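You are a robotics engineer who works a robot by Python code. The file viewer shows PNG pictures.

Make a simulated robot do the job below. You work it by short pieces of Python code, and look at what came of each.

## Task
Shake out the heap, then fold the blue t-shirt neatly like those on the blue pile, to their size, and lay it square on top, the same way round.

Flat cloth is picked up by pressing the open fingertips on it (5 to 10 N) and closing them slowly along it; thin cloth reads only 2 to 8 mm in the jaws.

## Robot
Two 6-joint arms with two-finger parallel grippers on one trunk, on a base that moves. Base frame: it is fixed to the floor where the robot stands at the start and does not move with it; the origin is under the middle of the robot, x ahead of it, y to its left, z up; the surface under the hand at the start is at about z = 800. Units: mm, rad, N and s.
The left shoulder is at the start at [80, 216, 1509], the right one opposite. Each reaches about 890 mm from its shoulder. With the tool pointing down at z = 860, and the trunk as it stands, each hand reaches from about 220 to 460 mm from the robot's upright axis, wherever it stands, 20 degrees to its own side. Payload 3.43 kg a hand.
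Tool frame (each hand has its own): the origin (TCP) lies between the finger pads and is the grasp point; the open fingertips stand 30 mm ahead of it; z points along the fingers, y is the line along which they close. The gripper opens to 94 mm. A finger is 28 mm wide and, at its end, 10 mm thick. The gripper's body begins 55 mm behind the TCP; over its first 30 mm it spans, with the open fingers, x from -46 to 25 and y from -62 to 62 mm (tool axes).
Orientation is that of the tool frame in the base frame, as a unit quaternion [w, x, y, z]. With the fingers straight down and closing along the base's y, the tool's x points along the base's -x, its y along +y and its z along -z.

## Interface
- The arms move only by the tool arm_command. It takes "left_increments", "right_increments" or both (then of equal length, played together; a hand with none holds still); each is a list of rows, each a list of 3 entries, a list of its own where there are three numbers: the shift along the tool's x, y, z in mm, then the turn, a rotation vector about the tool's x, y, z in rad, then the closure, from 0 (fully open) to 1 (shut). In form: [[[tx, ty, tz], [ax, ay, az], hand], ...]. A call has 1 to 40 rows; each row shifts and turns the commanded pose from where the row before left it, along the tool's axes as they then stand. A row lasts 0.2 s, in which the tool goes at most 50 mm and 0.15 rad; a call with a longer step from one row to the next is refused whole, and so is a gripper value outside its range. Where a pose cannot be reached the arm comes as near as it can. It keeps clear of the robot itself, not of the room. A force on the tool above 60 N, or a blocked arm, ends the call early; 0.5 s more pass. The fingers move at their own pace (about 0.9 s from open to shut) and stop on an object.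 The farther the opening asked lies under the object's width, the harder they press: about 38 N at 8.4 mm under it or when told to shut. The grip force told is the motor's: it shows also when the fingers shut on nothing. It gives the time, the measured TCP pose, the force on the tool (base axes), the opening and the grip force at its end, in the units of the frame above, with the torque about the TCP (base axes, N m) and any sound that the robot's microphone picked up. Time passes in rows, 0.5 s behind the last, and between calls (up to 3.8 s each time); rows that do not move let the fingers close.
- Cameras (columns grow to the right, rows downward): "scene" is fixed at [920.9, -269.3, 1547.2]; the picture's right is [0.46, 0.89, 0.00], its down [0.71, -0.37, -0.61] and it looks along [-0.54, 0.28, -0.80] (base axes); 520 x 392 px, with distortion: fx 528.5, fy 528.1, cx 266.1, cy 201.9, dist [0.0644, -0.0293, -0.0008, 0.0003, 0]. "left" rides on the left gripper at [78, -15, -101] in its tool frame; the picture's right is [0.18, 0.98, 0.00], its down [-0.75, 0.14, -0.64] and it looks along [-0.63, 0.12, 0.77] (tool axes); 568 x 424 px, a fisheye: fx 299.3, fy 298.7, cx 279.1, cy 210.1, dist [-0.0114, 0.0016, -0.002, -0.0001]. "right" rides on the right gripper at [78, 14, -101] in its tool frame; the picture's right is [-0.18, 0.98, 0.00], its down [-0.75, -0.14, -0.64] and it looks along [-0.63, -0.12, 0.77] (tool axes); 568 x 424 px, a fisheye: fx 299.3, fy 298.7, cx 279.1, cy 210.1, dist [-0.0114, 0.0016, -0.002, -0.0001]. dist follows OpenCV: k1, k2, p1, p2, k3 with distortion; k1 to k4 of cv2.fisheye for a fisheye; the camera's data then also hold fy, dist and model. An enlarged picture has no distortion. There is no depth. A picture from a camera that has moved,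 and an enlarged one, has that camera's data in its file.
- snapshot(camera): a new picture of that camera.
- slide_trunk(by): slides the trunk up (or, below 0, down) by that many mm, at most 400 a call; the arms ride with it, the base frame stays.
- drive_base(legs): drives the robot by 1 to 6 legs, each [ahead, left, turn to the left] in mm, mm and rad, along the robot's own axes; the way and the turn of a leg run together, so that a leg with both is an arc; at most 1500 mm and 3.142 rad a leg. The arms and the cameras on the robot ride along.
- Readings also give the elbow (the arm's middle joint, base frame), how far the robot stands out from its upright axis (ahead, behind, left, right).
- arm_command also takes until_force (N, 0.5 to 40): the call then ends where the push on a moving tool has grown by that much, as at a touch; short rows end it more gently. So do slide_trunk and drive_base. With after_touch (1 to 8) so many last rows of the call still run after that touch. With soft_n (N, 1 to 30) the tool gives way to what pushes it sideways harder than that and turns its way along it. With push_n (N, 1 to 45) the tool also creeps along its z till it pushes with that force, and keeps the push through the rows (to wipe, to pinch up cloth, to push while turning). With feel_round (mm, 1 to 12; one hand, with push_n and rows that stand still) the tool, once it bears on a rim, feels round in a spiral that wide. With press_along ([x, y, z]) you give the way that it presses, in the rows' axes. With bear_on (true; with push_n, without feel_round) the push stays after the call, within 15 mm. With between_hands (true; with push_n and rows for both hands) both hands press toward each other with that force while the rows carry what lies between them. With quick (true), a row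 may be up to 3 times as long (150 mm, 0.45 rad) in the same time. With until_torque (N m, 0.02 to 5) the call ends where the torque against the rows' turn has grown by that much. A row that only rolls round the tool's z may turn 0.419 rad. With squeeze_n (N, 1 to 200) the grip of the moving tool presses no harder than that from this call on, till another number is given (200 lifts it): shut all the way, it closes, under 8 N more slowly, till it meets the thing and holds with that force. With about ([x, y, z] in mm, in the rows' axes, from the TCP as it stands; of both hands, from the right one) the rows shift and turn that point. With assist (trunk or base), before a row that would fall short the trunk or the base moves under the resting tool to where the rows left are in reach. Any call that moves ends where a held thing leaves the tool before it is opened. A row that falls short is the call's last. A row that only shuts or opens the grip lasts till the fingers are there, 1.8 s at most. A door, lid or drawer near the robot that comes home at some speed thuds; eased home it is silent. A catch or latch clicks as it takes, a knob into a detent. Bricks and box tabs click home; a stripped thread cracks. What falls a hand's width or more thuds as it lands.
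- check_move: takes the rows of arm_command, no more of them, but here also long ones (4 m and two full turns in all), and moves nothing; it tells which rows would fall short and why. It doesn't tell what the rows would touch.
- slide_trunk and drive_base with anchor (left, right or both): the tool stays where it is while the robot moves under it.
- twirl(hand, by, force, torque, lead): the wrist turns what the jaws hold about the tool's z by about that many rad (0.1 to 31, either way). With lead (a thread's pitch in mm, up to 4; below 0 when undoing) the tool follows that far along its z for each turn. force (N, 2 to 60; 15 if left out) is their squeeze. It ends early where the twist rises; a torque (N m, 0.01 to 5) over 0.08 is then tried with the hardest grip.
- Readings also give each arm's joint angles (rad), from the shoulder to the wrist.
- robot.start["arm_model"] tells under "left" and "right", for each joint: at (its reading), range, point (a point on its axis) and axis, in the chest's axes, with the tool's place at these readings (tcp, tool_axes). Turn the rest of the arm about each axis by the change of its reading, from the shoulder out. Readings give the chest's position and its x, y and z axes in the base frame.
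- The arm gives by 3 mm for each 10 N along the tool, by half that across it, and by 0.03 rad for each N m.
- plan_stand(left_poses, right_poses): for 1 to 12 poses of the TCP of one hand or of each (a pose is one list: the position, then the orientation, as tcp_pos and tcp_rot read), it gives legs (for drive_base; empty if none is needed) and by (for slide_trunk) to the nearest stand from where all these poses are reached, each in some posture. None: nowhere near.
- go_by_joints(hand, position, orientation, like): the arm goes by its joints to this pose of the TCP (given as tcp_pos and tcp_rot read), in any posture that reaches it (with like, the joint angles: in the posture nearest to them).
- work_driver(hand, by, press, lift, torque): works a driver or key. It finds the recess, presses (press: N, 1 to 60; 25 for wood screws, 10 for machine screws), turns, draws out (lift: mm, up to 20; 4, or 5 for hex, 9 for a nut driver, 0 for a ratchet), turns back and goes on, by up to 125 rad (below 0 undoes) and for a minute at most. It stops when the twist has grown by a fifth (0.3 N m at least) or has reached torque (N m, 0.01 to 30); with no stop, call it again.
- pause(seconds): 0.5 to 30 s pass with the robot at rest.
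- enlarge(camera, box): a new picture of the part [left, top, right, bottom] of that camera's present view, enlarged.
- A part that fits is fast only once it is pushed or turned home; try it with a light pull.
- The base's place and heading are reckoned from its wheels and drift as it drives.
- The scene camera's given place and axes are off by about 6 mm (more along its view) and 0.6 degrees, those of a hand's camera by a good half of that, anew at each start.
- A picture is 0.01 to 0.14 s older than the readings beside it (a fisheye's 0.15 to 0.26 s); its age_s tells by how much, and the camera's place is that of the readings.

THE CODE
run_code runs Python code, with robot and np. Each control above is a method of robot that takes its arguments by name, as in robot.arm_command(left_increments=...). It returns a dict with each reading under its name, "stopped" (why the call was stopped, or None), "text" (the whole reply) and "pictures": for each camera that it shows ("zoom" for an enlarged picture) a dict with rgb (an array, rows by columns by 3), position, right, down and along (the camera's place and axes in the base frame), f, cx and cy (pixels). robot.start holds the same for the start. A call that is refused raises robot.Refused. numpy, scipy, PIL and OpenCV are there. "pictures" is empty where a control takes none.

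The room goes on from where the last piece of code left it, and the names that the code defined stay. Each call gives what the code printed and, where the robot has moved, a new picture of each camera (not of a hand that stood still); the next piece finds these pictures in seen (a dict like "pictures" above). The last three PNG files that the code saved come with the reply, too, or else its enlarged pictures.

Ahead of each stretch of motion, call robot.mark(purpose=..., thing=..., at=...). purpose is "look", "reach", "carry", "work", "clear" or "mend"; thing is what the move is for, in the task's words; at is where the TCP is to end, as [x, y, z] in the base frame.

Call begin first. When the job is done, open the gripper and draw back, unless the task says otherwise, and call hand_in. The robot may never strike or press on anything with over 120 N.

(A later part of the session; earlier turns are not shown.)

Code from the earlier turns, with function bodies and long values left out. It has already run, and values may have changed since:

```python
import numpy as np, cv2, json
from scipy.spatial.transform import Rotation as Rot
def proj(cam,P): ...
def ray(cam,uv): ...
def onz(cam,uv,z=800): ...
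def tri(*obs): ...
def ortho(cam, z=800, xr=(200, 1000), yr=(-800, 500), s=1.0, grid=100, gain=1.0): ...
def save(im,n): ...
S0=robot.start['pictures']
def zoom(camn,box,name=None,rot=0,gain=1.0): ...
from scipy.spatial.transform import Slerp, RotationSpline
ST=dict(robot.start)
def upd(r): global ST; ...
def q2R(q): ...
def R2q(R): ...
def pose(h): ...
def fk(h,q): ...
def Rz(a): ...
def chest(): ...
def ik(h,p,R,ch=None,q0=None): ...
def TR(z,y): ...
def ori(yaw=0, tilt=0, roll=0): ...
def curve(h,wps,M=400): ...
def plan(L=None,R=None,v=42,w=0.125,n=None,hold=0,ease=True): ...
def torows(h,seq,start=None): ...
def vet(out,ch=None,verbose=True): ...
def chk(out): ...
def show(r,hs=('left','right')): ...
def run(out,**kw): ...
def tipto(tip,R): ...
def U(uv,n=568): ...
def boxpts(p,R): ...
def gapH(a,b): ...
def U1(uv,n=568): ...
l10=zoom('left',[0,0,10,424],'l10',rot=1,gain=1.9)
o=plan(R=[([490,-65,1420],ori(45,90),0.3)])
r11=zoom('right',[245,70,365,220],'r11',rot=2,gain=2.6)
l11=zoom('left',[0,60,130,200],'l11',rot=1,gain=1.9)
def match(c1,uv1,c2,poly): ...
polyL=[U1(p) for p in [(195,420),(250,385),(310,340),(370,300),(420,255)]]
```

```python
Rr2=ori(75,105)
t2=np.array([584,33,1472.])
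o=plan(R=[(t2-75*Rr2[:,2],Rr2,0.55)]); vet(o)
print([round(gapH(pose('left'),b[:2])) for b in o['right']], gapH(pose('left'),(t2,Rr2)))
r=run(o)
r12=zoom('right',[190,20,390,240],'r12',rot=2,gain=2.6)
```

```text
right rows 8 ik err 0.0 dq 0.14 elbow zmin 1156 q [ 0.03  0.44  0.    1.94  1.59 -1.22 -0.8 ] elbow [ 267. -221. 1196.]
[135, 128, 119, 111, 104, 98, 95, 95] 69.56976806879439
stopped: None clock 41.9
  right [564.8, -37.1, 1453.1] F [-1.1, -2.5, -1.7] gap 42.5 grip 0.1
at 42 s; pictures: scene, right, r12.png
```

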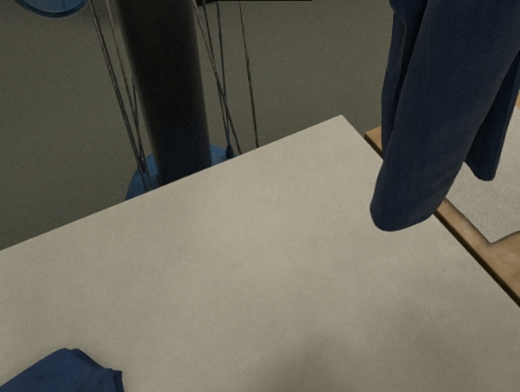

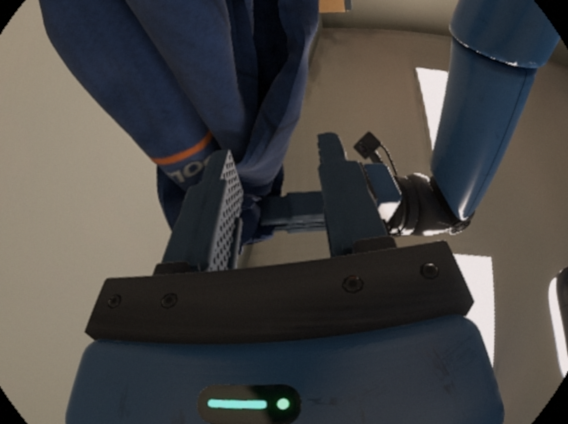

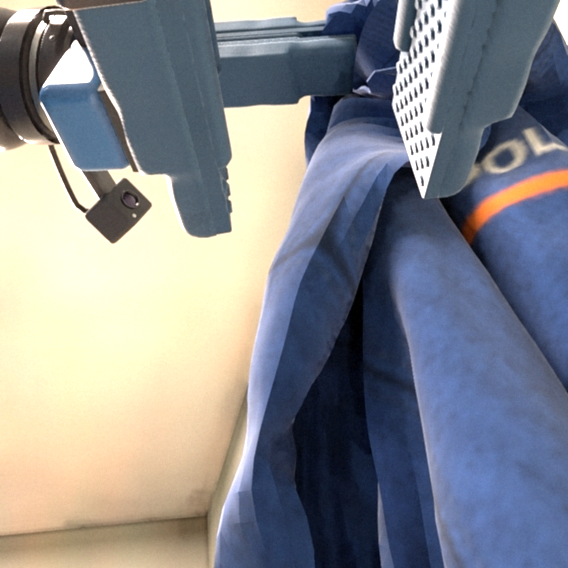

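```python
print(tri((r12,U((325,238))),(r11,U((330,212)))))
print(tri((r12,U((356,285))),(r11,U((348,242)))))
print(tri((r12,U((293,425))),(r11,U((245,412)))))
print(tri((r12,U((412,385))),(r11,U((390,398)))))
print(tri((r12,U((468,232))),(r11,U((448,236)))))
print(tri((r12,U((400,172))),(r11,U((418,160)))))
```

```text
(array([ 589.98097014,   40.47296918, 1482.63837505]), [0.039538784335711376, 0.03953878433588632])
(array([ 599.57678142,   46.66945232, 1474.51490089]), [3.9164339446878103, 3.9164339446878955])
(array([ 578.30735511,   68.98955783, 1438.37855258]), [1.7856604496300912, 1.7856604496305473])
(array([ 605.49447794,   44.4633192 , 1435.04592591]), [0.8785762686139432, 0.8785762686139321])
(array([ 643.64284297,   42.88647031, 1489.10387106]), [1.0769250545225104, 1.0769250545228406])
(array([ 617.19849056,   27.46886199, 1500.60587338]), [0.40158175891593606, 0.4015817589160629])
at 42 s; pictures: none, as the robot has not moved
```

```python
gr=np.array([583,48,1469.])-5*Rr2[:,2]
o=plan(R=[(gr-45*Rr2[:,2],Rr2,0.63),(gr,Rr2,0.63)],v=20); vet(o)
r=run(o)
r13=zoom('right',[180,50,390,270],'r13',rot=2,gain=2.6)
l12=zoom('left',[0,60,180,260],'l12',rot=1,gain=1.9)
```

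```text
right rows 7 ik err 0.0 dq 0.04 elbow zmin 1196 q [-0.15  0.51  0.    1.87  1.46 -1.1  -0.79] elbow [ 287. -184. 1211.]
stopped: None clock 44.2
  right [581.1, 43.0, 1467.6] F [-1.9, -3.9, -1.8] gap 34.4 grip 0.1
at 45 s; pictures: scene, right, r13.png, l12.png
```

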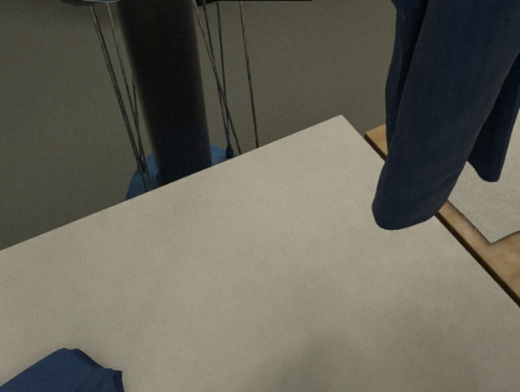

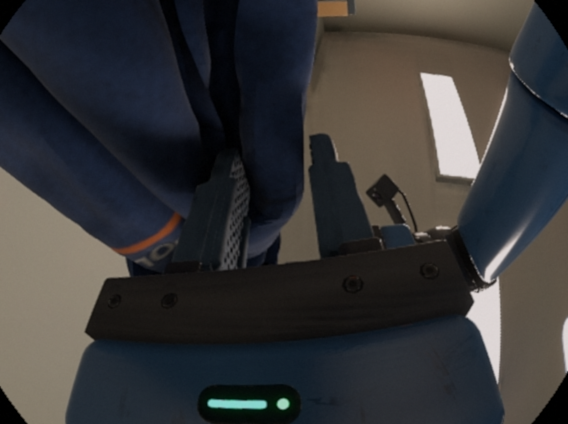

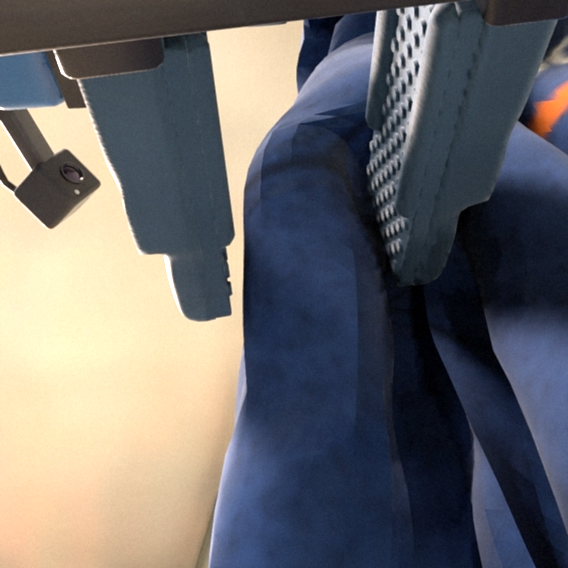

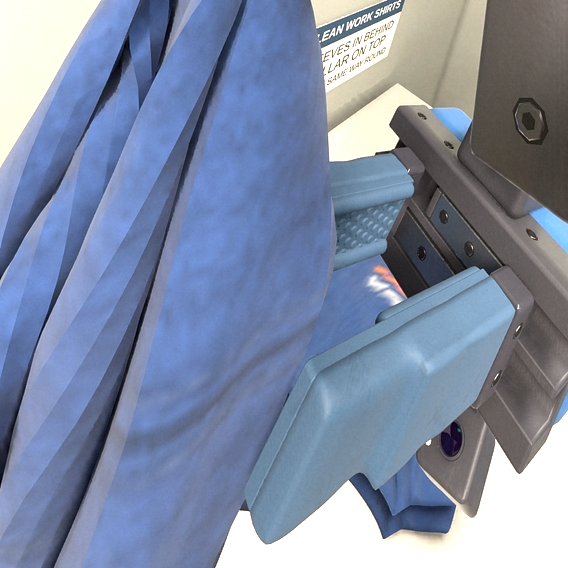

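```python
p,R=pose('right')
r=run({'right':[(p+R[:,2]*min(2,i),R,g) for i,g in enumerate([0.72,0.86,1,1,1,1],1)]})
o=plan(R=[([578,-20,1480],ori(58,97,-25),1),([588,-80,1540],ori(38,86,-60),1),([600,-105,1595],ori(20,75,-90),1)]); vet(o)
pl,Rl_=pose('left'); tl=pl+20*Rl_[:,2]
print([round(gapH(pose('left'),b[:2])) for b in o['right']]); print([round(np.linalg.norm(b[0]+20*b[1][:,2]-tl)) for b in o['right']])
if ST['right_finger_gap']>1.5:
    robot.mark(purpose='work',thing='blue t-shirt (spread by the shoulders)',at=[600,-105,1595])
    r=run(o)
    r14=zoom('right',[150,0,450,260],'r14',rot=3,gain=2.4)
    l14=zoom('left',[110,0,410,260],'l14',rot=1,gain=2.0)
```

```text
stopped: None clock 47.5
  right [581.1, 45.4, 1468.3] F [0.0, -4.5, -0.9] gap 2.8 grip 37.8
right rows 20 ik err 0.0 dq 0.09 elbow zmin 1202 q [-0.13  0.95  0.    2.24  0.23 -1.89 -1.56] elbow [ 394. -175. 1329.]
[67, 70, 75, 79, 77, 77, 77, 77, 78, 78, 80, 82, 85, 88, 92, 97, 101, 99, 95, 94]
[127, 126, 125, 125, 124, 125, 126, 126, 125, 124, 123, 124, 125, 127, 129, 132, 135, 139, 141, 142]
stopped: None clock 52.1
  right [599.1, -103.2, 1594.7] F [-1.2, 7.4, -2.1] gap 2.5 grip 37.6
at 54 s; pictures: scene, right, r14.png, l14.png
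```

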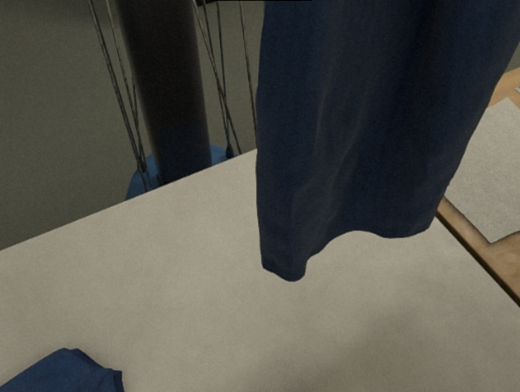

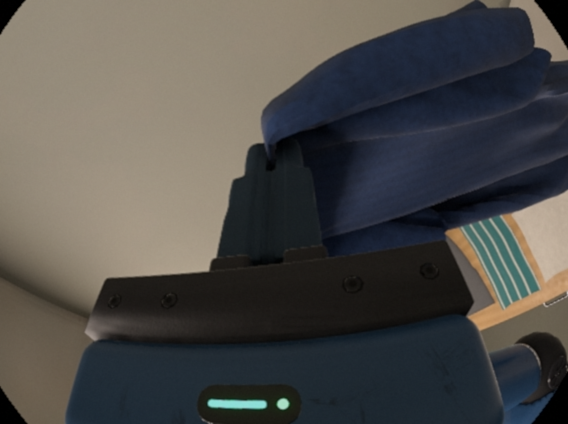

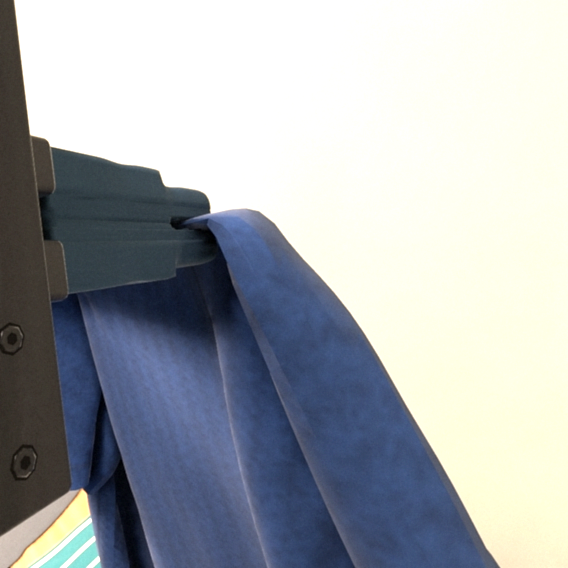

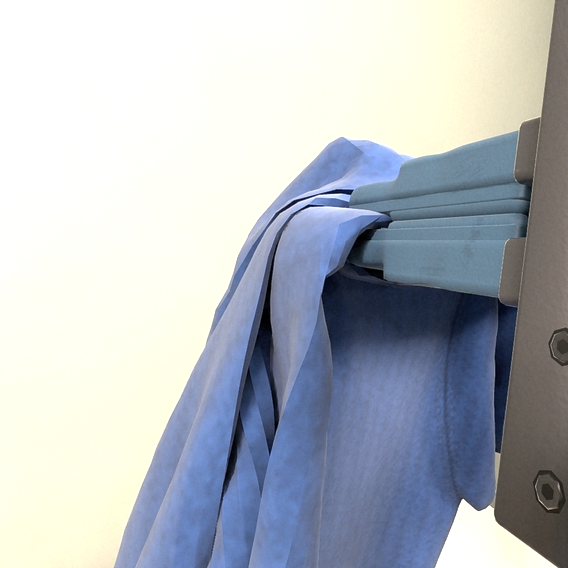

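```python
pr,Rr=pose('right'); pl,Rl_=pose('left')
o=plan(L=[([578,85,1612],ori(-18,82,88),0.55),([560,170,1570],ori(-18,85,65),0.5),([515,185,1400],ori(-28,88,25),0.4),([480,110,1220],ori(-45,90,0),0.3)],
       R=[(pr+[0,3,2],Rr,1),([600,-95,1605],ori(20,75,-90),1),([603,-70,1615],ori(20,76,-90),1),([605,-55,1620],ori(20,77,-90),1)])
o['left']=[(pl,Rl_,0.55)]*3+[(p,R,min(0.55,g)) for p,R,g in o['left']]; o['right']=[(pr,Rr,1)]*3+o['right']
vet(o); c_=chk(o)
if 'every row' in c_['text']:
    robot.mark(purpose='mend',thing='blue t-shirt (take the left shoulder anew)',at=[600,-10,1240])
    r=run(o)
    l15=zoom('left',[130,0,430,260],'l15',rot=2,gain=2.0)
    r15=zoom('right',[270,0,568,260],'r15',rot=3,gain=2.4)
```

```text
left rows 22 ik err 0.0 dq 0.12 elbow zmin 1144 q [ 0.15 -0.25  0.    2.16  1.33 -0.98 -1.15] elbow [  27.  207. 1148.]
right rows 22 ik err 0.0 dq 0.01 elbow zmin 1329 q [-0.27  1.01  0.    2.18  0.08 -1.84 -1.57] elbow [ 395. -129. 1347.]
check: every row is in reach
stopped: None clock 60.3
  left [479.4, 113.6, 1219.3] F [0.0, -0.3, -0.3] gap 64.5 grip 0.1
  right [605.4, -57.3, 1619.6] F [-0.5, -1.5, -0.7] gap 2.5 grip 38.0
at 62 s; pictures: scene, right, left, l15.png, r15.png
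```

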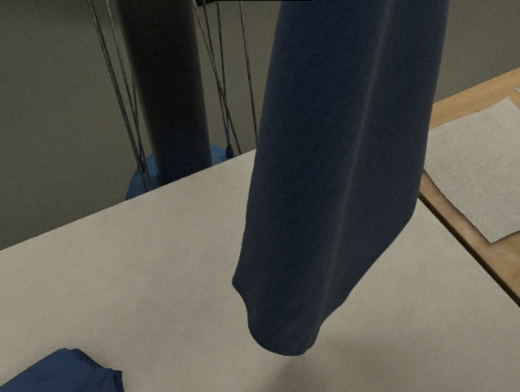

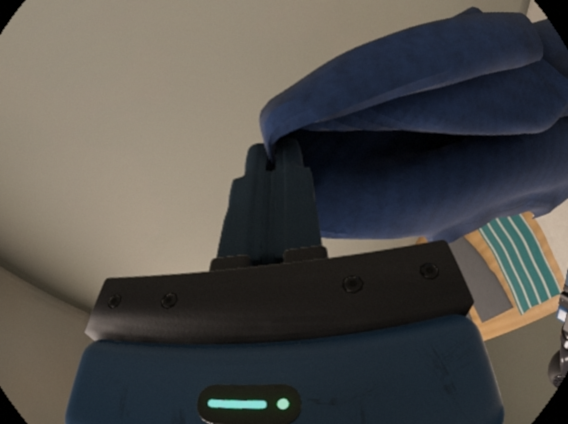

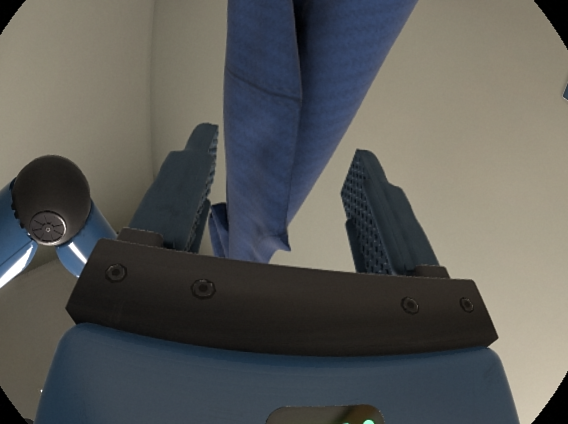

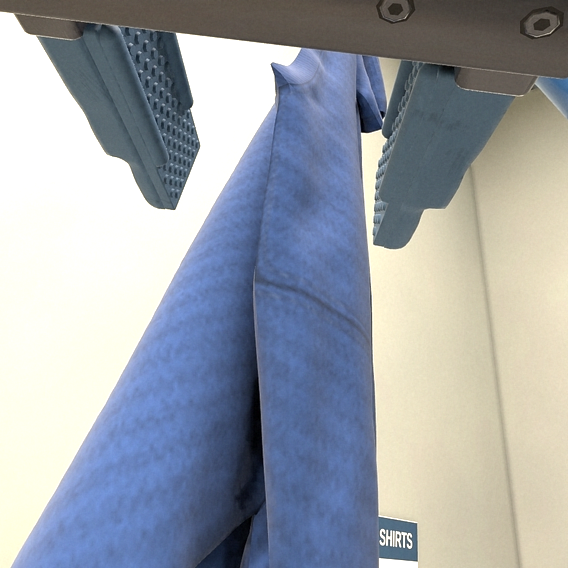

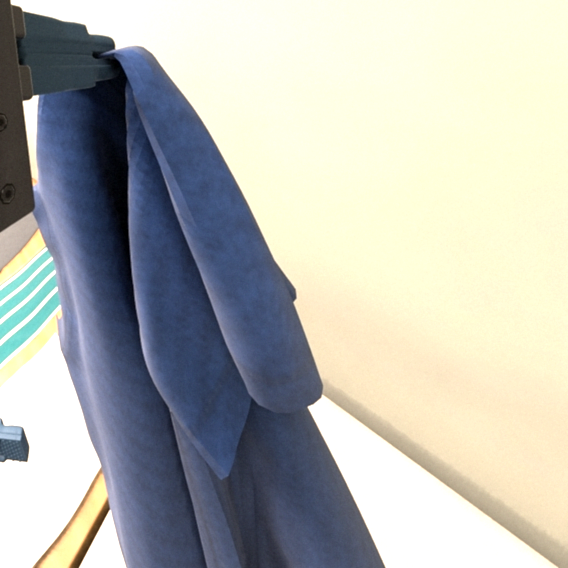

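```python
def U3(uv,n=568): return (uv[1],n-1-uv[0])
r16=zoom('right',[420,170,560,260],'r16',rot=3,gain=2.4)
l16=zoom('left',[200,170,320,265],'l16',rot=2,gain=2.0)
sil=[U3(p) for p in [(35,185),(35,215),(58,290),(58,320),(62,350),(100,462),(125,567)]]
for uv in [(272,65),(278,95),(255,278),(370,340)]:
    print(uv,match(l15,U(uv),r15,sil))
```

```text
(272, 65) (array([ 587.8,   61.7, 1373. ]), 0.1, array([316., 509.]))
(278, 95) (array([ 580.2,   54.1, 1342.4]), 0.0, array([358., 502.]))
(255, 278) (array([ 577.2,   39.6, 1215. ]), 0.0, array([498., 458.]))
(370, 340) (array([ 5.5370e+02, -4.0000e-01,  1.2048e+03]), 19.8, array([567., 442.]))
at 67 s; pictures: r16.png, l16.png
```

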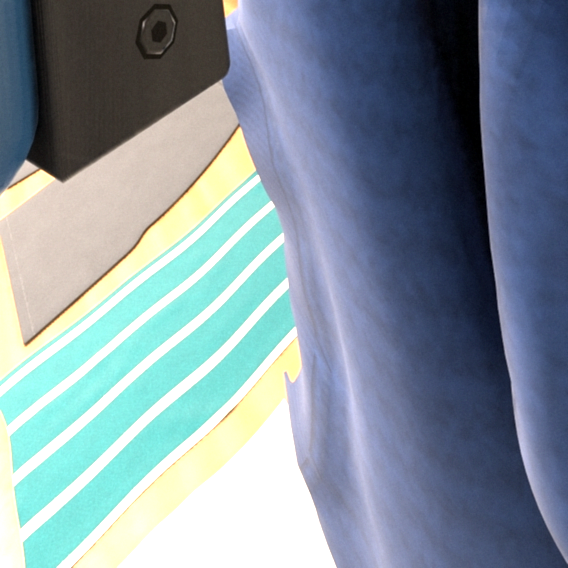

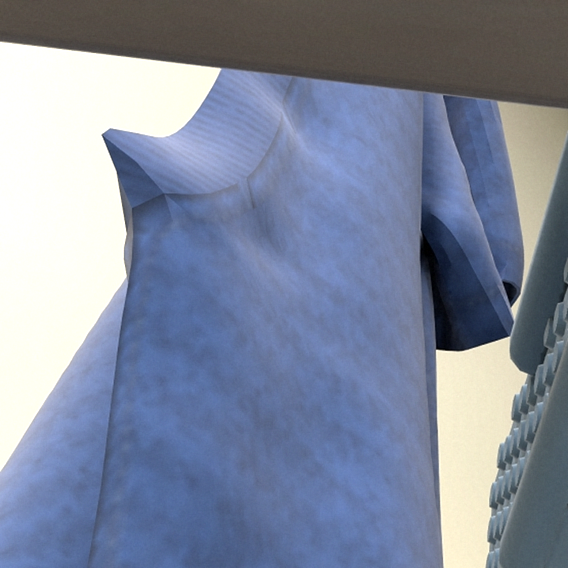

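```python
Rl2=ori(-100,90)
t3=np.array([583,37,1212.])
o=plan(L=[([545,135,1215],ori(-72,90),0.45),(t3-85*Rl2[:,2],Rl2,0.55)]); vet(o); print(ik('left',t3,Rl2)[:2])
robot.mark(purpose='reach',thing='blue t-shirt (left shoulder)',at=t3.tolist())
r=run(o)
l17=zoom('left',[170,0,400,240],'l17',rot=2,gain=2.0)
```

```text
left rows 11 ik err 0.0 dq 0.17 elbow zmin 1145 q [ 0.19  0.63  0.    0.97  1.58 -1.94 -1.54] elbow [ 320.  262. 1239.]
(array([ 0.04297758,  0.54340896,  0.        ,  1.12598211,  1.59263365,
       -1.78726464, -1.46975541]), 2.3735754102529474e-13)
stopped: None clock 69.3
  left [597.6, 120.8, 1212.9] F [-0.3, -1.3, -1.7] gap 42.5 grip 0.1
at 69 s; pictures: scene, left, l17.png
```

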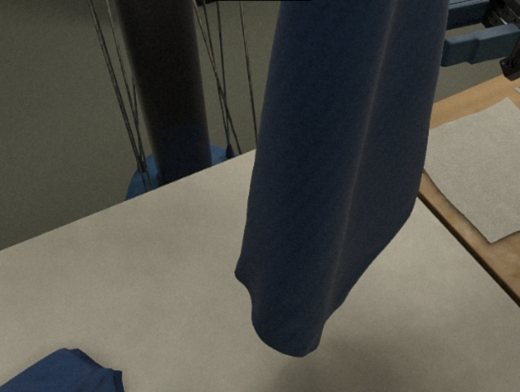

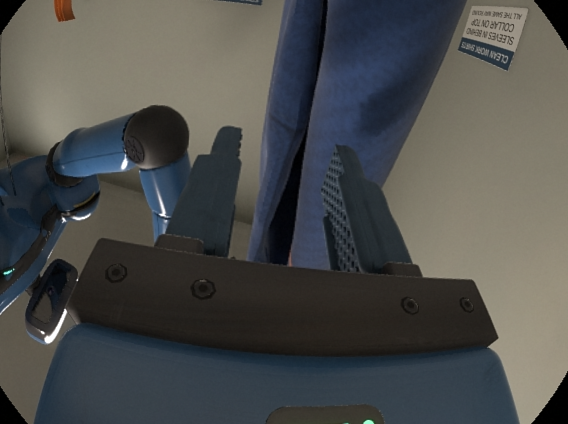

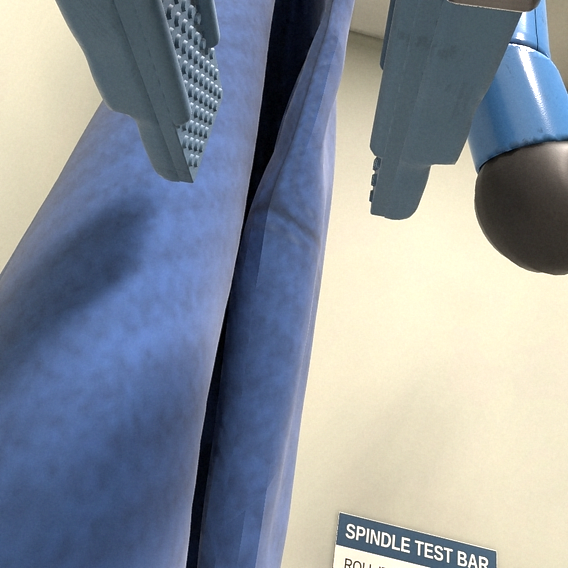

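```python
print(tri((l17,U((267,208))),(l15,U((255,278)))))
print(match(l17,U((318,245)),l15,[U(p) for p in [(255,278),(300,292),(340,315),(370,340)]]))
print(match(l17,U((295,222)),l15,[U(p) for p in [(255,278),(300,292),(340,315),(370,340)]]))
# silhouettes of the bulge at z=1215, as lines on that level
for c,pts in ((l17,[(258,120),(245,200),(235,265),(222,330),(60,170),(30,225),(0,275)]),(l15,[(215,215),(180,280),(150,335),(120,390)])):
    for uv in pts:
        d=ray(c,U(uv)); print(uv,np.round(c['position']+d*(1215-c['position'][2])/d[2]))
print(l17['position'],l15['position'])
sc=robot.snapshot(camera='scene')['pictures']['scene']
for uv in [(447,30),(440,100),(280,0)]: print(uv,np.round(onz(sc,uv,1215)))
```

```text
(array([ 594.71537557,   26.11295562, 1221.2449707 ]), [0.8902856842972072, 0.8902856842969935])
(array([ 571.4,   10.9, 1217.3]), 0.0, array([267., 275.]))
(array([ 583.1,   22.4, 1219.2]), 0.1, array([295., 284.]))
(258, 120) [ 605.   93. 1215.]
(245, 200) [ 603.   40. 1215.]
(235, 265) [ 601.  -30. 1215.]
(222, 330) [ 599. -159. 1215.]
(60, 170) [ 672.   25. 1215.]
(30, 225) [ 699.  -48. 1215.]
(0, 275) [ 744. -163. 1215.]
(215, 215) [ 538.   96. 1215.]
(180, 280) [ 631.   54. 1215.]
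(150, 335) [ 818.  -32. 1215.]
(120, 390) [1640. -406. 1215.]
[ 599.8  222.9 1134.9] [ 397.2  174.7 1141.7]
(447, 30) [ 585.  115. 1215.]
(440, 100) [ 666.   42. 1215.]
(280, 0) [ 456.  -11. 1215.]
at 69 s; pictures: none, as the robot has not moved
```

```python
l18=zoom('left',[255,90,335,265],'l18',rot=2,gain=2.6)
crease15=[U(p) for p in [(278,95),(270,160),(262,220),(255,278),(258,360),(265,480)]]
for uv in [(267,208),(282,160),(300,110),(318,55),(330,5)]:
    print(uv,match(l17,U(uv),l15,crease15))
for uv in [(252,205),(272,150),(290,100),(312,40)]:
    print('inner',uv,match(l17,U(uv),l15,crease15))
for uv in [(245,200),(255,140),(262,90),(272,20)]:
    d=ray(l17,U(uv)); print('bulge',np.round(l17['position']+d*(25-l17['position'][1])/d[1]))
```

```text
(267, 208) (array([ 594.8,   25.8, 1220.5]), 0.1, array([312., 286.]))
(282, 160) (array([ 593.6,   29.7, 1239.2]), 0.1, array([308., 319.]))
(300, 110) (array([ 591.4,   34.5, 1261. ]), 0.1, array([304., 355.]))
(318, 55) (array([ 589.4,   39.4, 1287.5]), 0.2, array([299., 395.]))
(330, 5) (array([ 589.3,   43.2, 1314.9]), 0.4, array([294., 429.]))
inner (252, 205) (array([ 600.6,   21. , 1221.8]), 0.3, array([312., 283.]))
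inner (272, 150) (array([ 598.4,   26.6, 1244.1]), 0.2, array([308., 323.]))
inner (290, 100) (array([ 596.3,   31.2, 1266.8]), 0.0, array([303., 359.]))
inner (312, 40) (array([ 593.4,   37.4, 1296.8]), 0.1, array([298., 403.]))
bulge [ 604.   25. 1222.]
bulge [ 606.   25. 1248.]
bulge [ 609.   25. 1272.]
bulge [ 614.   25. 1314.]
at 69 s; pictures: l18.png
```

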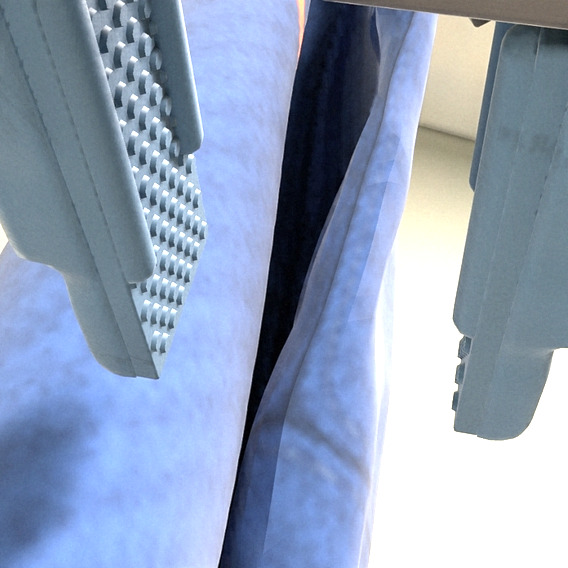

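```python
Rl2=ori(-102,90)
o=plan(L=[([588,98,1285],Rl2,0.53),([583,52,1290],Rl2,0.53),([584,38,1262],Rl2,0.53),([586,29,1218],ori(-105,90),0.53)],v=24); vet(o)
r=run(o)
l19=zoom('left',[170,40,400,270],'l19',rot=2,gain=2.4)
```

```text
left rows 12 ik err 0.0 dq 0.09 elbow zmin 1227 q [ 0.02  0.62  0.    1.02  1.59 -1.85 -1.5 ] elbow [ 320.  221. 1234.]
stopped: None clock 72.3
  left [586.0, 28.7, 1217.6] F [0.6, -0.4, -0.6] gap 42.5 grip 0.1
at 73 s; pictures: scene, left, l19.png
```

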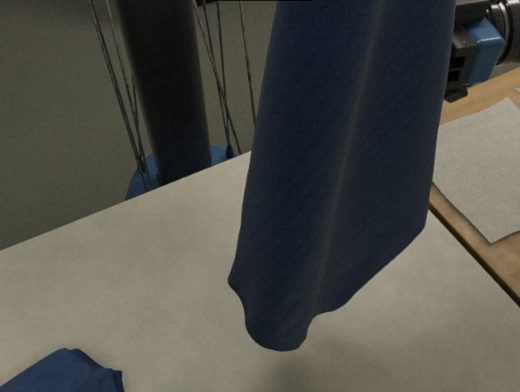

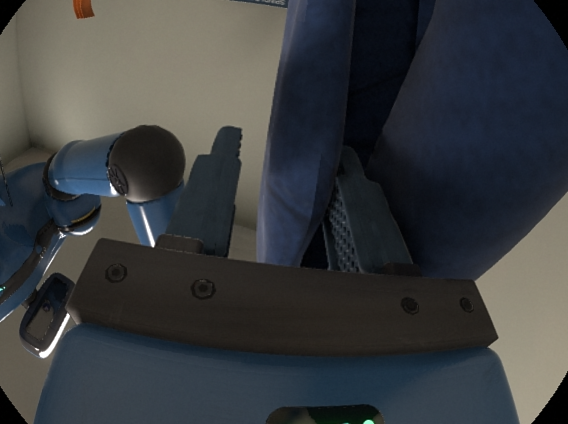

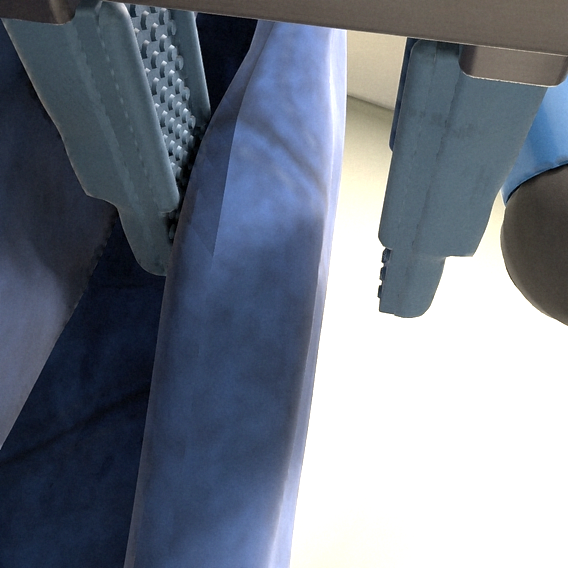

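```python
p,R=pose('left')
r=run({'left':[(p+R[:,1]*min(5,i*2),R,g) for i,g in enumerate([0.66,0.82,1,1,1,1],1)]})
def gpt(h,d=20):
    p,R=pose(h); return p+d*R[:,2]
gl,gr=gpt('left'),gpt('right'); print(gl,gr,np.linalg.norm(gl-gr))
m0=(gl+gr)/2; d0=gl-gr; m1=np.array([620,-20,1555.]); d1=np.array([0,405,0.])
RL=Slerp([0,.5,1],Rot.from_matrix([pose('left')[1],ori(-62,82,45),ori(-15,70,90)]))
RR=Slerp([0,1],Rot.from_matrix([pose('right')[1],ori(15,70,-90)]))
Lw=[];Rw=[]
for s in np.linspace(0,1,9)[1:]:
    d=d0*(1-s)+d1*s; d=d/np.linalg.norm(d)*(405-25*np.sin(np.pi*s)); m=m0*(1-s)+m1*s
    a=RL(s).as_matrix(); b=RR(s).as_matrix()
    Lw.append((m+d/2-20*a[:,2],a,1)); Rw.append((m-d/2-20*b[:,2],b,1))
o=plan(L=Lw,R=Rw); vet(o); c_=chk(o)
```

```text
stopped: None clock 76.3
  left [589.5, 27.7, 1217.6] F [0.1, -0.8, -0.4] gap 6.8 grip 38.3
[ 584.30319121    8.38699937 1217.63442603] [ 623.3106656   -50.65417594 1615.28426174] 403.89706025389984
left rows 21 ik err 0.0 dq 0.13 elbow zmin 1192 q [ 0.06  0.9   0.    2.26  0.33 -1.94 -1.56] elbow [ 387.  235. 1314.]
right rows 21 ik err 0.0 dq 0.04 elbow zmin 1314 q [ 0.18  0.91  0.    2.25  0.45 -1.93 -1.57] elbow [ 382. -271. 1314.]
check: every row is in reach
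at 78 s; pictures: scene, left
```

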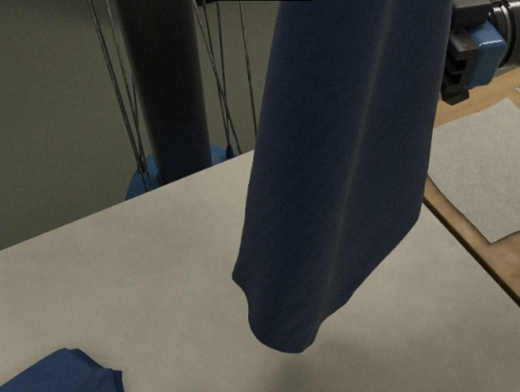

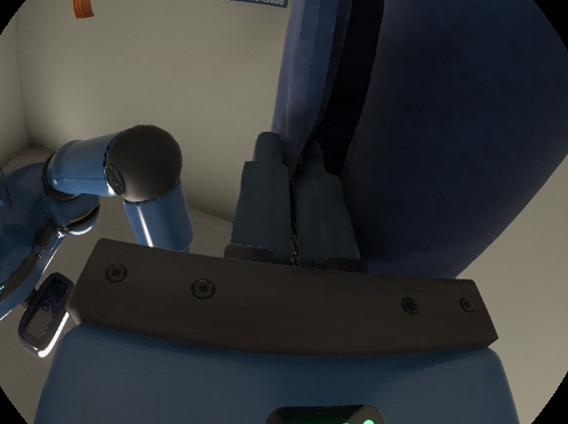

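```python
robot.mark(purpose='work',thing='blue t-shirt (spread by the shoulders)',at=Lw[-1][0].tolist())
r=run(o)
l20=zoom('left',[0,0,330,330],'l20',rot=1,gain=1.9)
r20=zoom('right',[238,0,568,330],'r20',rot=3,gain=2.2)
```

```text
stopped: None clock 83.3
  left [604.5, 185.9, 1562.5] F [0.0, -1.6, -1.4] gap 6.8 grip 38.2
  right [601.8, -227.3, 1562.0] F [0.6, 2.5, 0.2] gap 2.5 grip 37.6
at 85 s; pictures: scene, right, left, l20.png, r20.png
```

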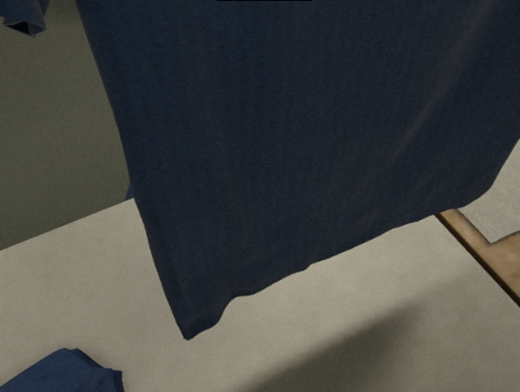

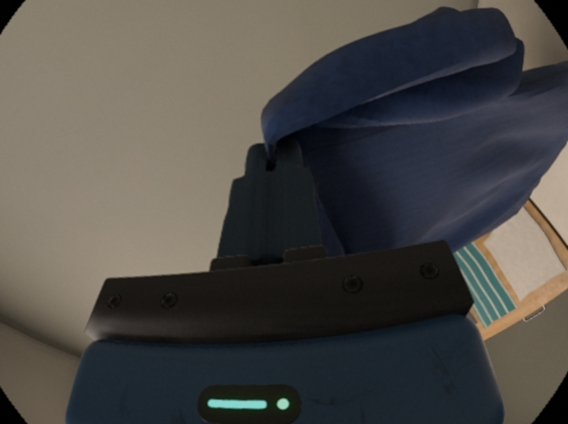

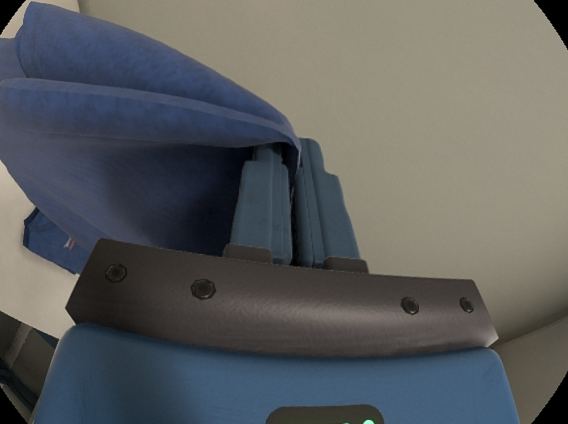

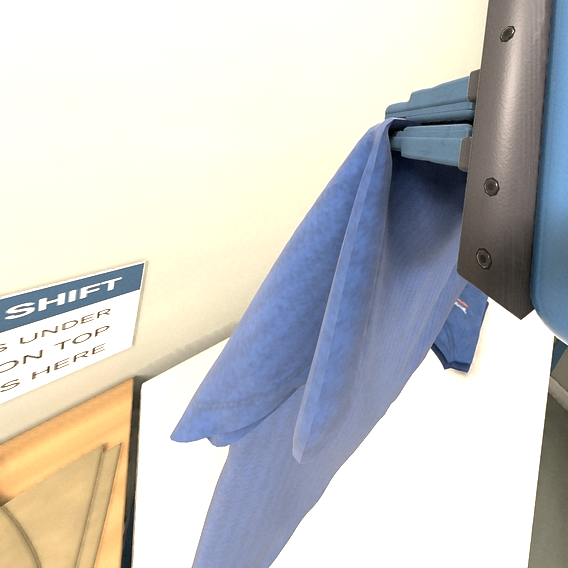

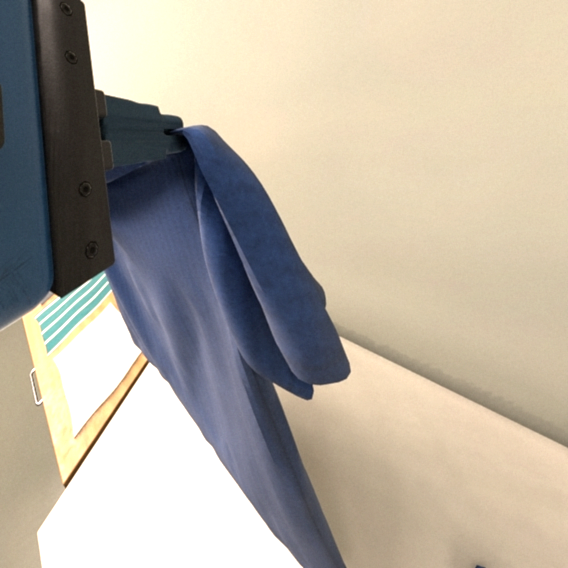

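```python
sc=seen['scene']
def onx(c,uv,x):
    d=ray(c,uv); return c['position']+d*(x-c['position'][0])/d[0]
for uv in [(188,338),(300,268),(440,210),(488,192),(30,35),(80,0)]:
    print(uv,[np.round(onx(sc,uv,x)) for x in(610,630,650)])
r21=zoom('right',[558,0,568,424],'r21',rot=3,gain=2.0)
l21=zoom('left',[0,250,120,424],'l21',rot=1,gain=2.2)
save(np.ascontiguousarray(np.rot90(np.clip(l10['rgb']*2.0,0,255).astype(np.uint8),1)[380:,300:]).repeat(3,0).repeat(3,1),'l10c')
```

```text
(188, 338) [array([ 610., -230.,  849.]), array([ 630., -232.,  894.]), array([ 650., -235.,  939.])]
(300, 268) [array([610., -55., 901.]), array([630., -68., 942.]), array([650., -82., 984.])]
(440, 210) [array([610., 197., 881.]), array([630., 167., 924.]), array([650., 137., 967.])]
(488, 192) [array([610., 297., 867.]), array([630., 261., 911.]), array([650., 225., 955.])]
(30, 35) [array([ 610., -269., 1350.]), array([ 630., -269., 1363.]), array([ 650., -269., 1375.])]
(80, 0) [array([ 610., -234., 1364.]), array([ 630., -236., 1375.]), array([ 650., -239., 1387.])]
at 90 s; pictures: r21.png, l21.png, l10c.png
```

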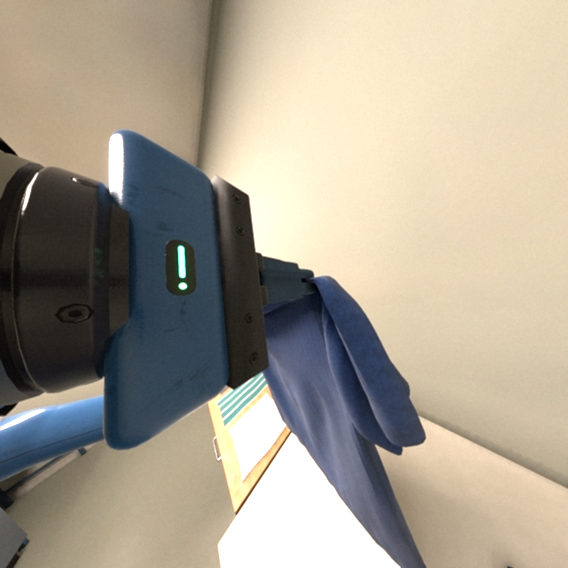

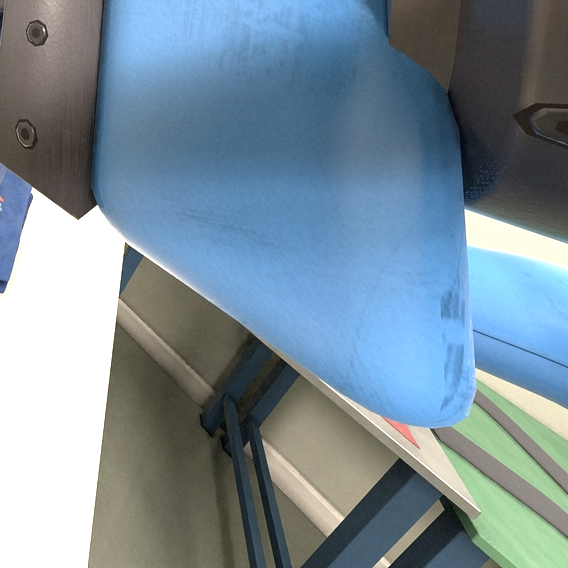

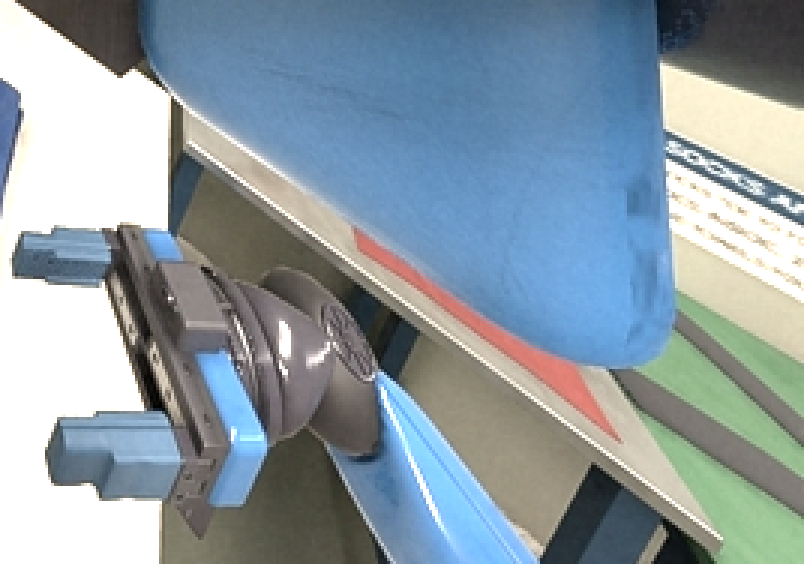

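```python
print(np.round(onz(l21,U1((478,515)),800)),np.round(onz(l21,U1((205,430)),0)),np.round(onz(sc,(280,2),0)))
def both(cx,cz,tilt,half=202,cy=-20,yaw=15,g=1):
    a=ori(-yaw,tilt,90); b=ori(yaw,tilt,-90)
    return (np.array([cx,cy+half,cz])-20*a[:,2],a,g),(np.array([cx,cy-half,cz])-20*b[:,2],b,g)
up=both(690,1665,86,200); dn=both(630,1550,70,200); end=both(630,1550,70,202)
sq=[up,up,dn,dn,up,up,dn,dn,up,up,end,end]
o={'left':[s[0] for s in sq],'right':[s[1] for s in sq]}; vet(o); c_=chk(o)
if 'every row' in c_['text']:
    robot.mark(purpose='work',thing='blue t-shirt (shake out)',at=end[0][0].tolist())
    r=run(o,quick=True)
```

```text
[-379. -941.  800.] [ -277. -1401.     0.] [-1227.   924.     0.]
left rows 12 ik err 0.0 dq 0.37 elbow zmin 1310 q [ 0.06  0.89  0.    2.24  0.32 -1.91 -1.57] elbow [ 385.  234. 1310.]
right rows 12 ik err 0.0 dq 0.36 elbow zmin 1310 q [ 0.18  0.89  0.    2.22  0.43 -1.9  -1.58] elbow [ 381. -269. 1310.]
check: every row is in reach
stopped: None clock 93.9
  left [606.4, 186.5, 1558.9] F [-0.3, -0.5, -1.8] gap 6.8 grip 38.0
  right [607.7, -227.8, 1558.8] F [0.1, 0.3, -0.2] gap 2.5 grip 37.6
at 94 s; pictures: scene, right
```

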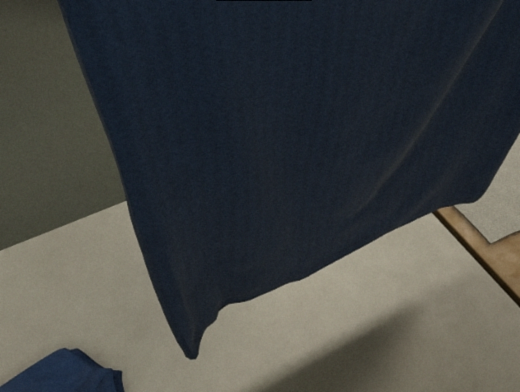

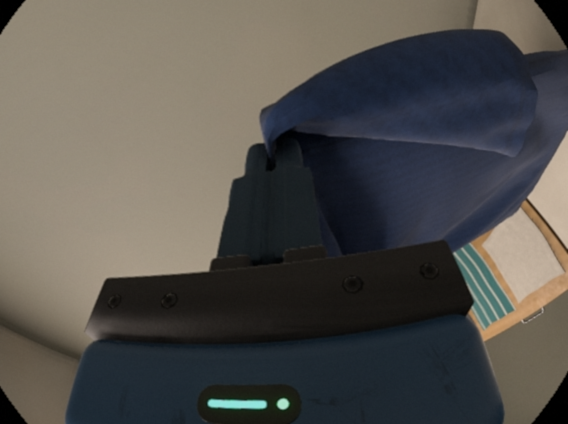

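```python
robot.mark(purpose='carry',thing='blue t-shirt (lay it flat on the table)',at=[945,180,835])
r=upd(robot.drive_base(legs=[[-400,0,0]])); show(r); print(r['text'])
```

```text
stopped: None clock 98.4
  left [203.1, 191.4, 1560.0] F [-0.1, -1.0, -2.8] gap 6.8 grip 36.6
  right [208.6, -222.8, 1560.5] F [0.9, 0.3, -0.2] gap 2.5 grip 38.1
clock: 98.4
left_tcp_pos: [203.1, 191.4, 1560.0]
left_tcp_rot: [0.455, 0.647, 0.501, 0.352]
left_force: [-0.1, -1.0, -2.8]
left_moment: [0.11, -0.52, -0.24]
left_finger_gap: 6.8
left_grip_force: 36.6
left_joint angles: [0.063, 0.895, 0.0, 2.258, 0.326, -1.927, -1.566]
left_elbow: [-15.0, 237.0, 1311.0]
right_tcp_pos: [208.6, -222.8, 1560.5]
right_tcp_rot: [-0.455, 0.653, -0.496, 0.347]
right_force: [0.9, 0.3, -0.2]
right_moment: [-0.03, 0.04, -0.09]
right_finger_gap: 2.5
right_grip_force: 38.1
right_joint angles: [0.178, 0.904, 0.0, 2.234, 0.436, -1.922, -1.576]
right_elbow: [-13.0, -268.0, 1314.0]
trunk travel left (down, up): [-840.0, 0.0]
robot x, y, heading: [-399.1, -2.1, 0.01]
stands out: [640.0, 370.0, 320.0, 360.0]
chest position: [-399.7, -1.7, 1508.4]
chest axes: [[0.9999, 0.0102, 0.0012], [-0.0102, 0.9999, 0.0001], [-0.0012, -0.0001, 1.0]]
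at 99 s; pictures: scene, right, left
```

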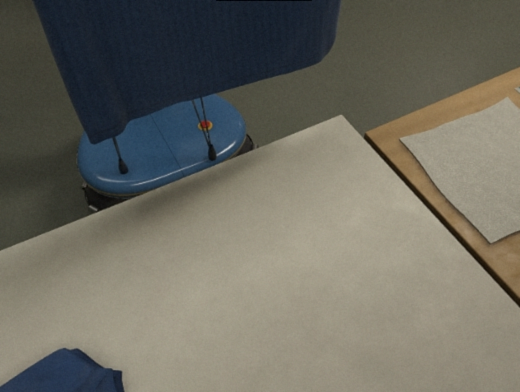

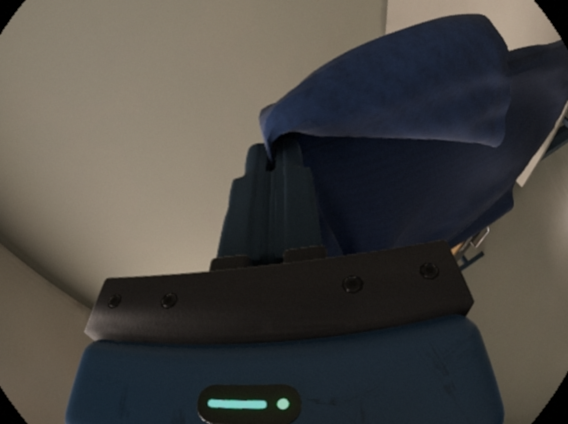

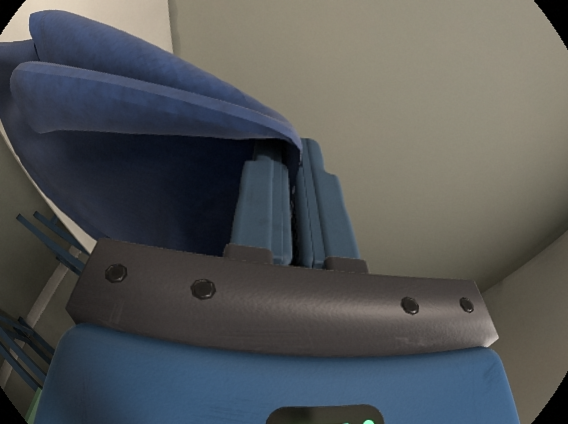

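```python
s1=zoom('scene',[60,70,280,230],'s1',gain=2.0)
l22=zoom('left',[0,170,130,400],'l22',rot=1,gain=2.2)
r22=zoom('right',[430,100,568,300],'r22',rot=3,gain=2.5)
for z in (200,280,350):
    print(z,[np.round(onz(seen['scene'],uv,z)[:2]).tolist() for uv in [(124,172),(213,158),(205,126),(80,160),(110,192),(180,180),(245,135),(225,97)]], np.round(onz(S0['scene'],(229,157),z)),np.round(onz(S0['scene'],(146,182),z)))
```

```text
200 [[-317.0, -160.0], [-239.0, 128.0], [-392.0, 165.0], [-435.0, -274.0], [-256.0, -227.0], [-199.0, -8.0], [-286.0, 273.0], [-499.0, 293.0]] [-218.  178.  200.] [-242. -110.  200.]
280 [[-243.0, -167.0], [-170.0, 104.0], [-314.0, 139.0], [-355.0, -274.0], [-186.0, -230.0], [-133.0, -24.0], [-215.0, 241.0], [-414.0, 260.0]] [-150.  152.  280.] [-173. -120.  280.]
350 [[-179.0, -172.0], [-109.0, 84.0], [-246.0, 117.0], [-284.0, -274.0], [-125.0, -232.0], [-75.0, -37.0], [-152.0, 212.0], [-341.0, 230.0]] [-91. 128. 350.] [-113. -128.  350.]
at 105 s; pictures: s1.png, l22.png, r22.png
```

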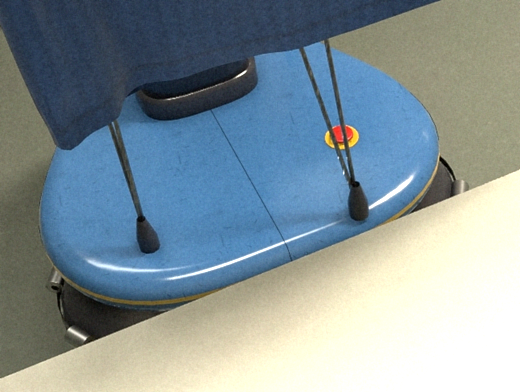

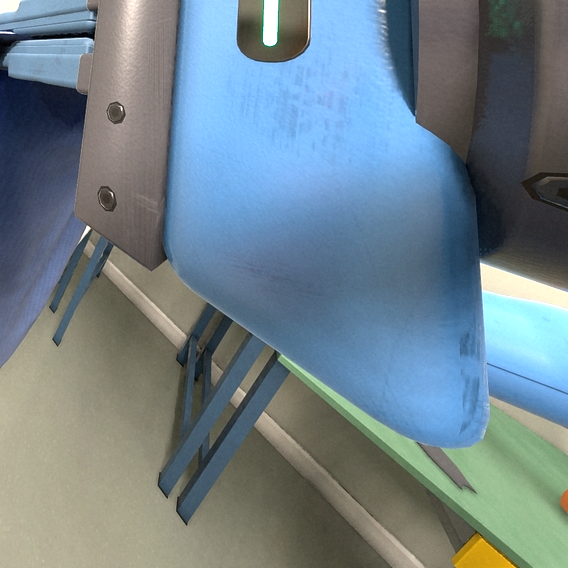

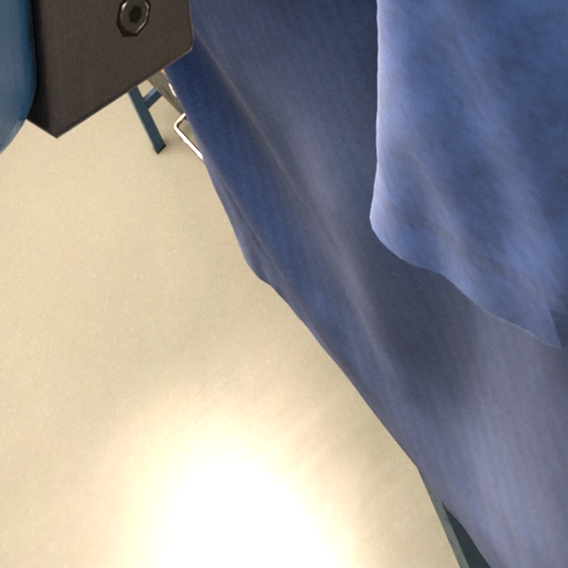

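```python
r23=zoom('right',[558,100,568,200],'r23',rot=3,gain=2.5)
l23=zoom('left',[0,0,10,200],'l23',rot=1,gain=2.2)
print('right legs',[np.round(onz(l22,U1(uv),0)) for uv in [(56,343),(52,310),(165,495),(185,522)]])
print([np.round(onz(r22,U3(uv),0)) for uv in [(160,150)]])
for c,f in ((r23,lambda uv:(567-uv[1],uv[0])),(l23,lambda uv:(uv[1],567-uv[0]))):
    print([np.round(f(proj(c,[350,200,z]))) for z in (0,400,780)])
```

```text
right legs [array([ 260., -878.,    0.]), array([ 360., -970.,    0.]), array([-296., -891.,    0.]), array([-369., -895.,    0.])]
[array([ 362., 1482.,   -0.])]
[array([465., 571.]), array([317., 222.]), array([ 151., -171.])]
[array([169., 847.]), array([206., 717.]), array([253., 549.])]
at 111 s; pictures: r23.png, l23.png
```

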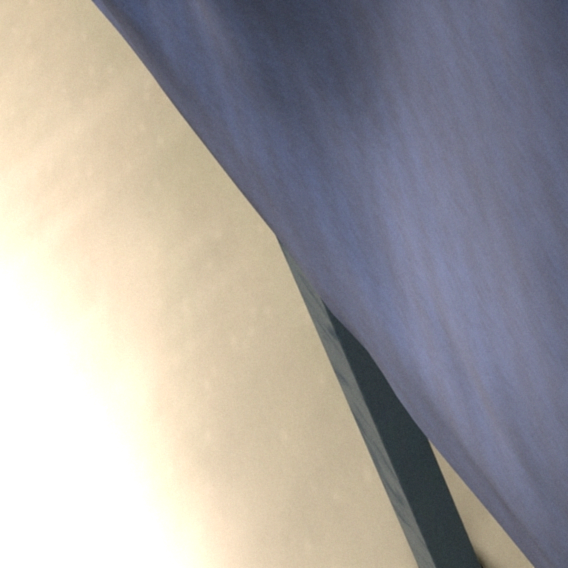

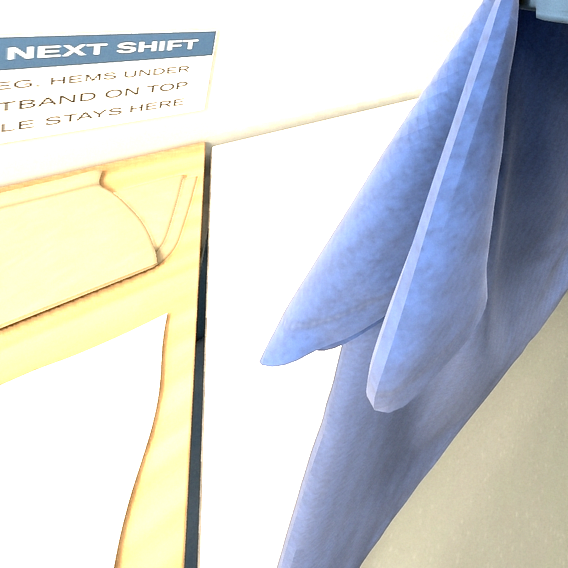

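```python
for cz in (1250,1200,1150):
    for tilt in (0,10,20,30,45):
        best=None
        for x in range(800,1050,5):
            a,b=both(x,818,tilt,202,-22,yaw=0)
            if max(ik('left',a[0],a[1],(125,-170,cz,0),[0,1.1,0,.4,0,-1.4,-1.5])[1],ik('right',b[0],b[1],(125,-170,cz,0),[0,1.1,0,.4,0,-1.4,-1.5])[1])<0.5: best=x
        a,b=both(765,1030,tilt,202,-22,yaw=0)
        print(cz,tilt,best,'drag pose err',round(ik('left',a[0],a[1],(125,-170,cz,0))[1]),round(ik('right',b[0],b[1],(125,-170,cz,0))[1]))
```

```text
1250 0 835 drag pose err 73 68
1250 10 870 drag pose err 52 49
1250 20 905 drag pose err 28 25
1250 30 935 drag pose err 1 0
1250 45 970 drag pose err 0 0
1200 0 850 drag pose err 72 69
1200 10 885 drag pose err 73 70
1200 20 920 drag pose err 48 45
1200 30 955 drag pose err 21 19
1200 45 990 drag pose err 0 0
1150 0 860 drag pose err 68 63
1150 10 895 drag pose err 92 88
1150 20 935 drag pose err 67 64
1150 30 965 drag pose err 40 37
1150 45 1005 drag pose err 0 0
at 111 s; pictures: none, as the robot has not moved
```

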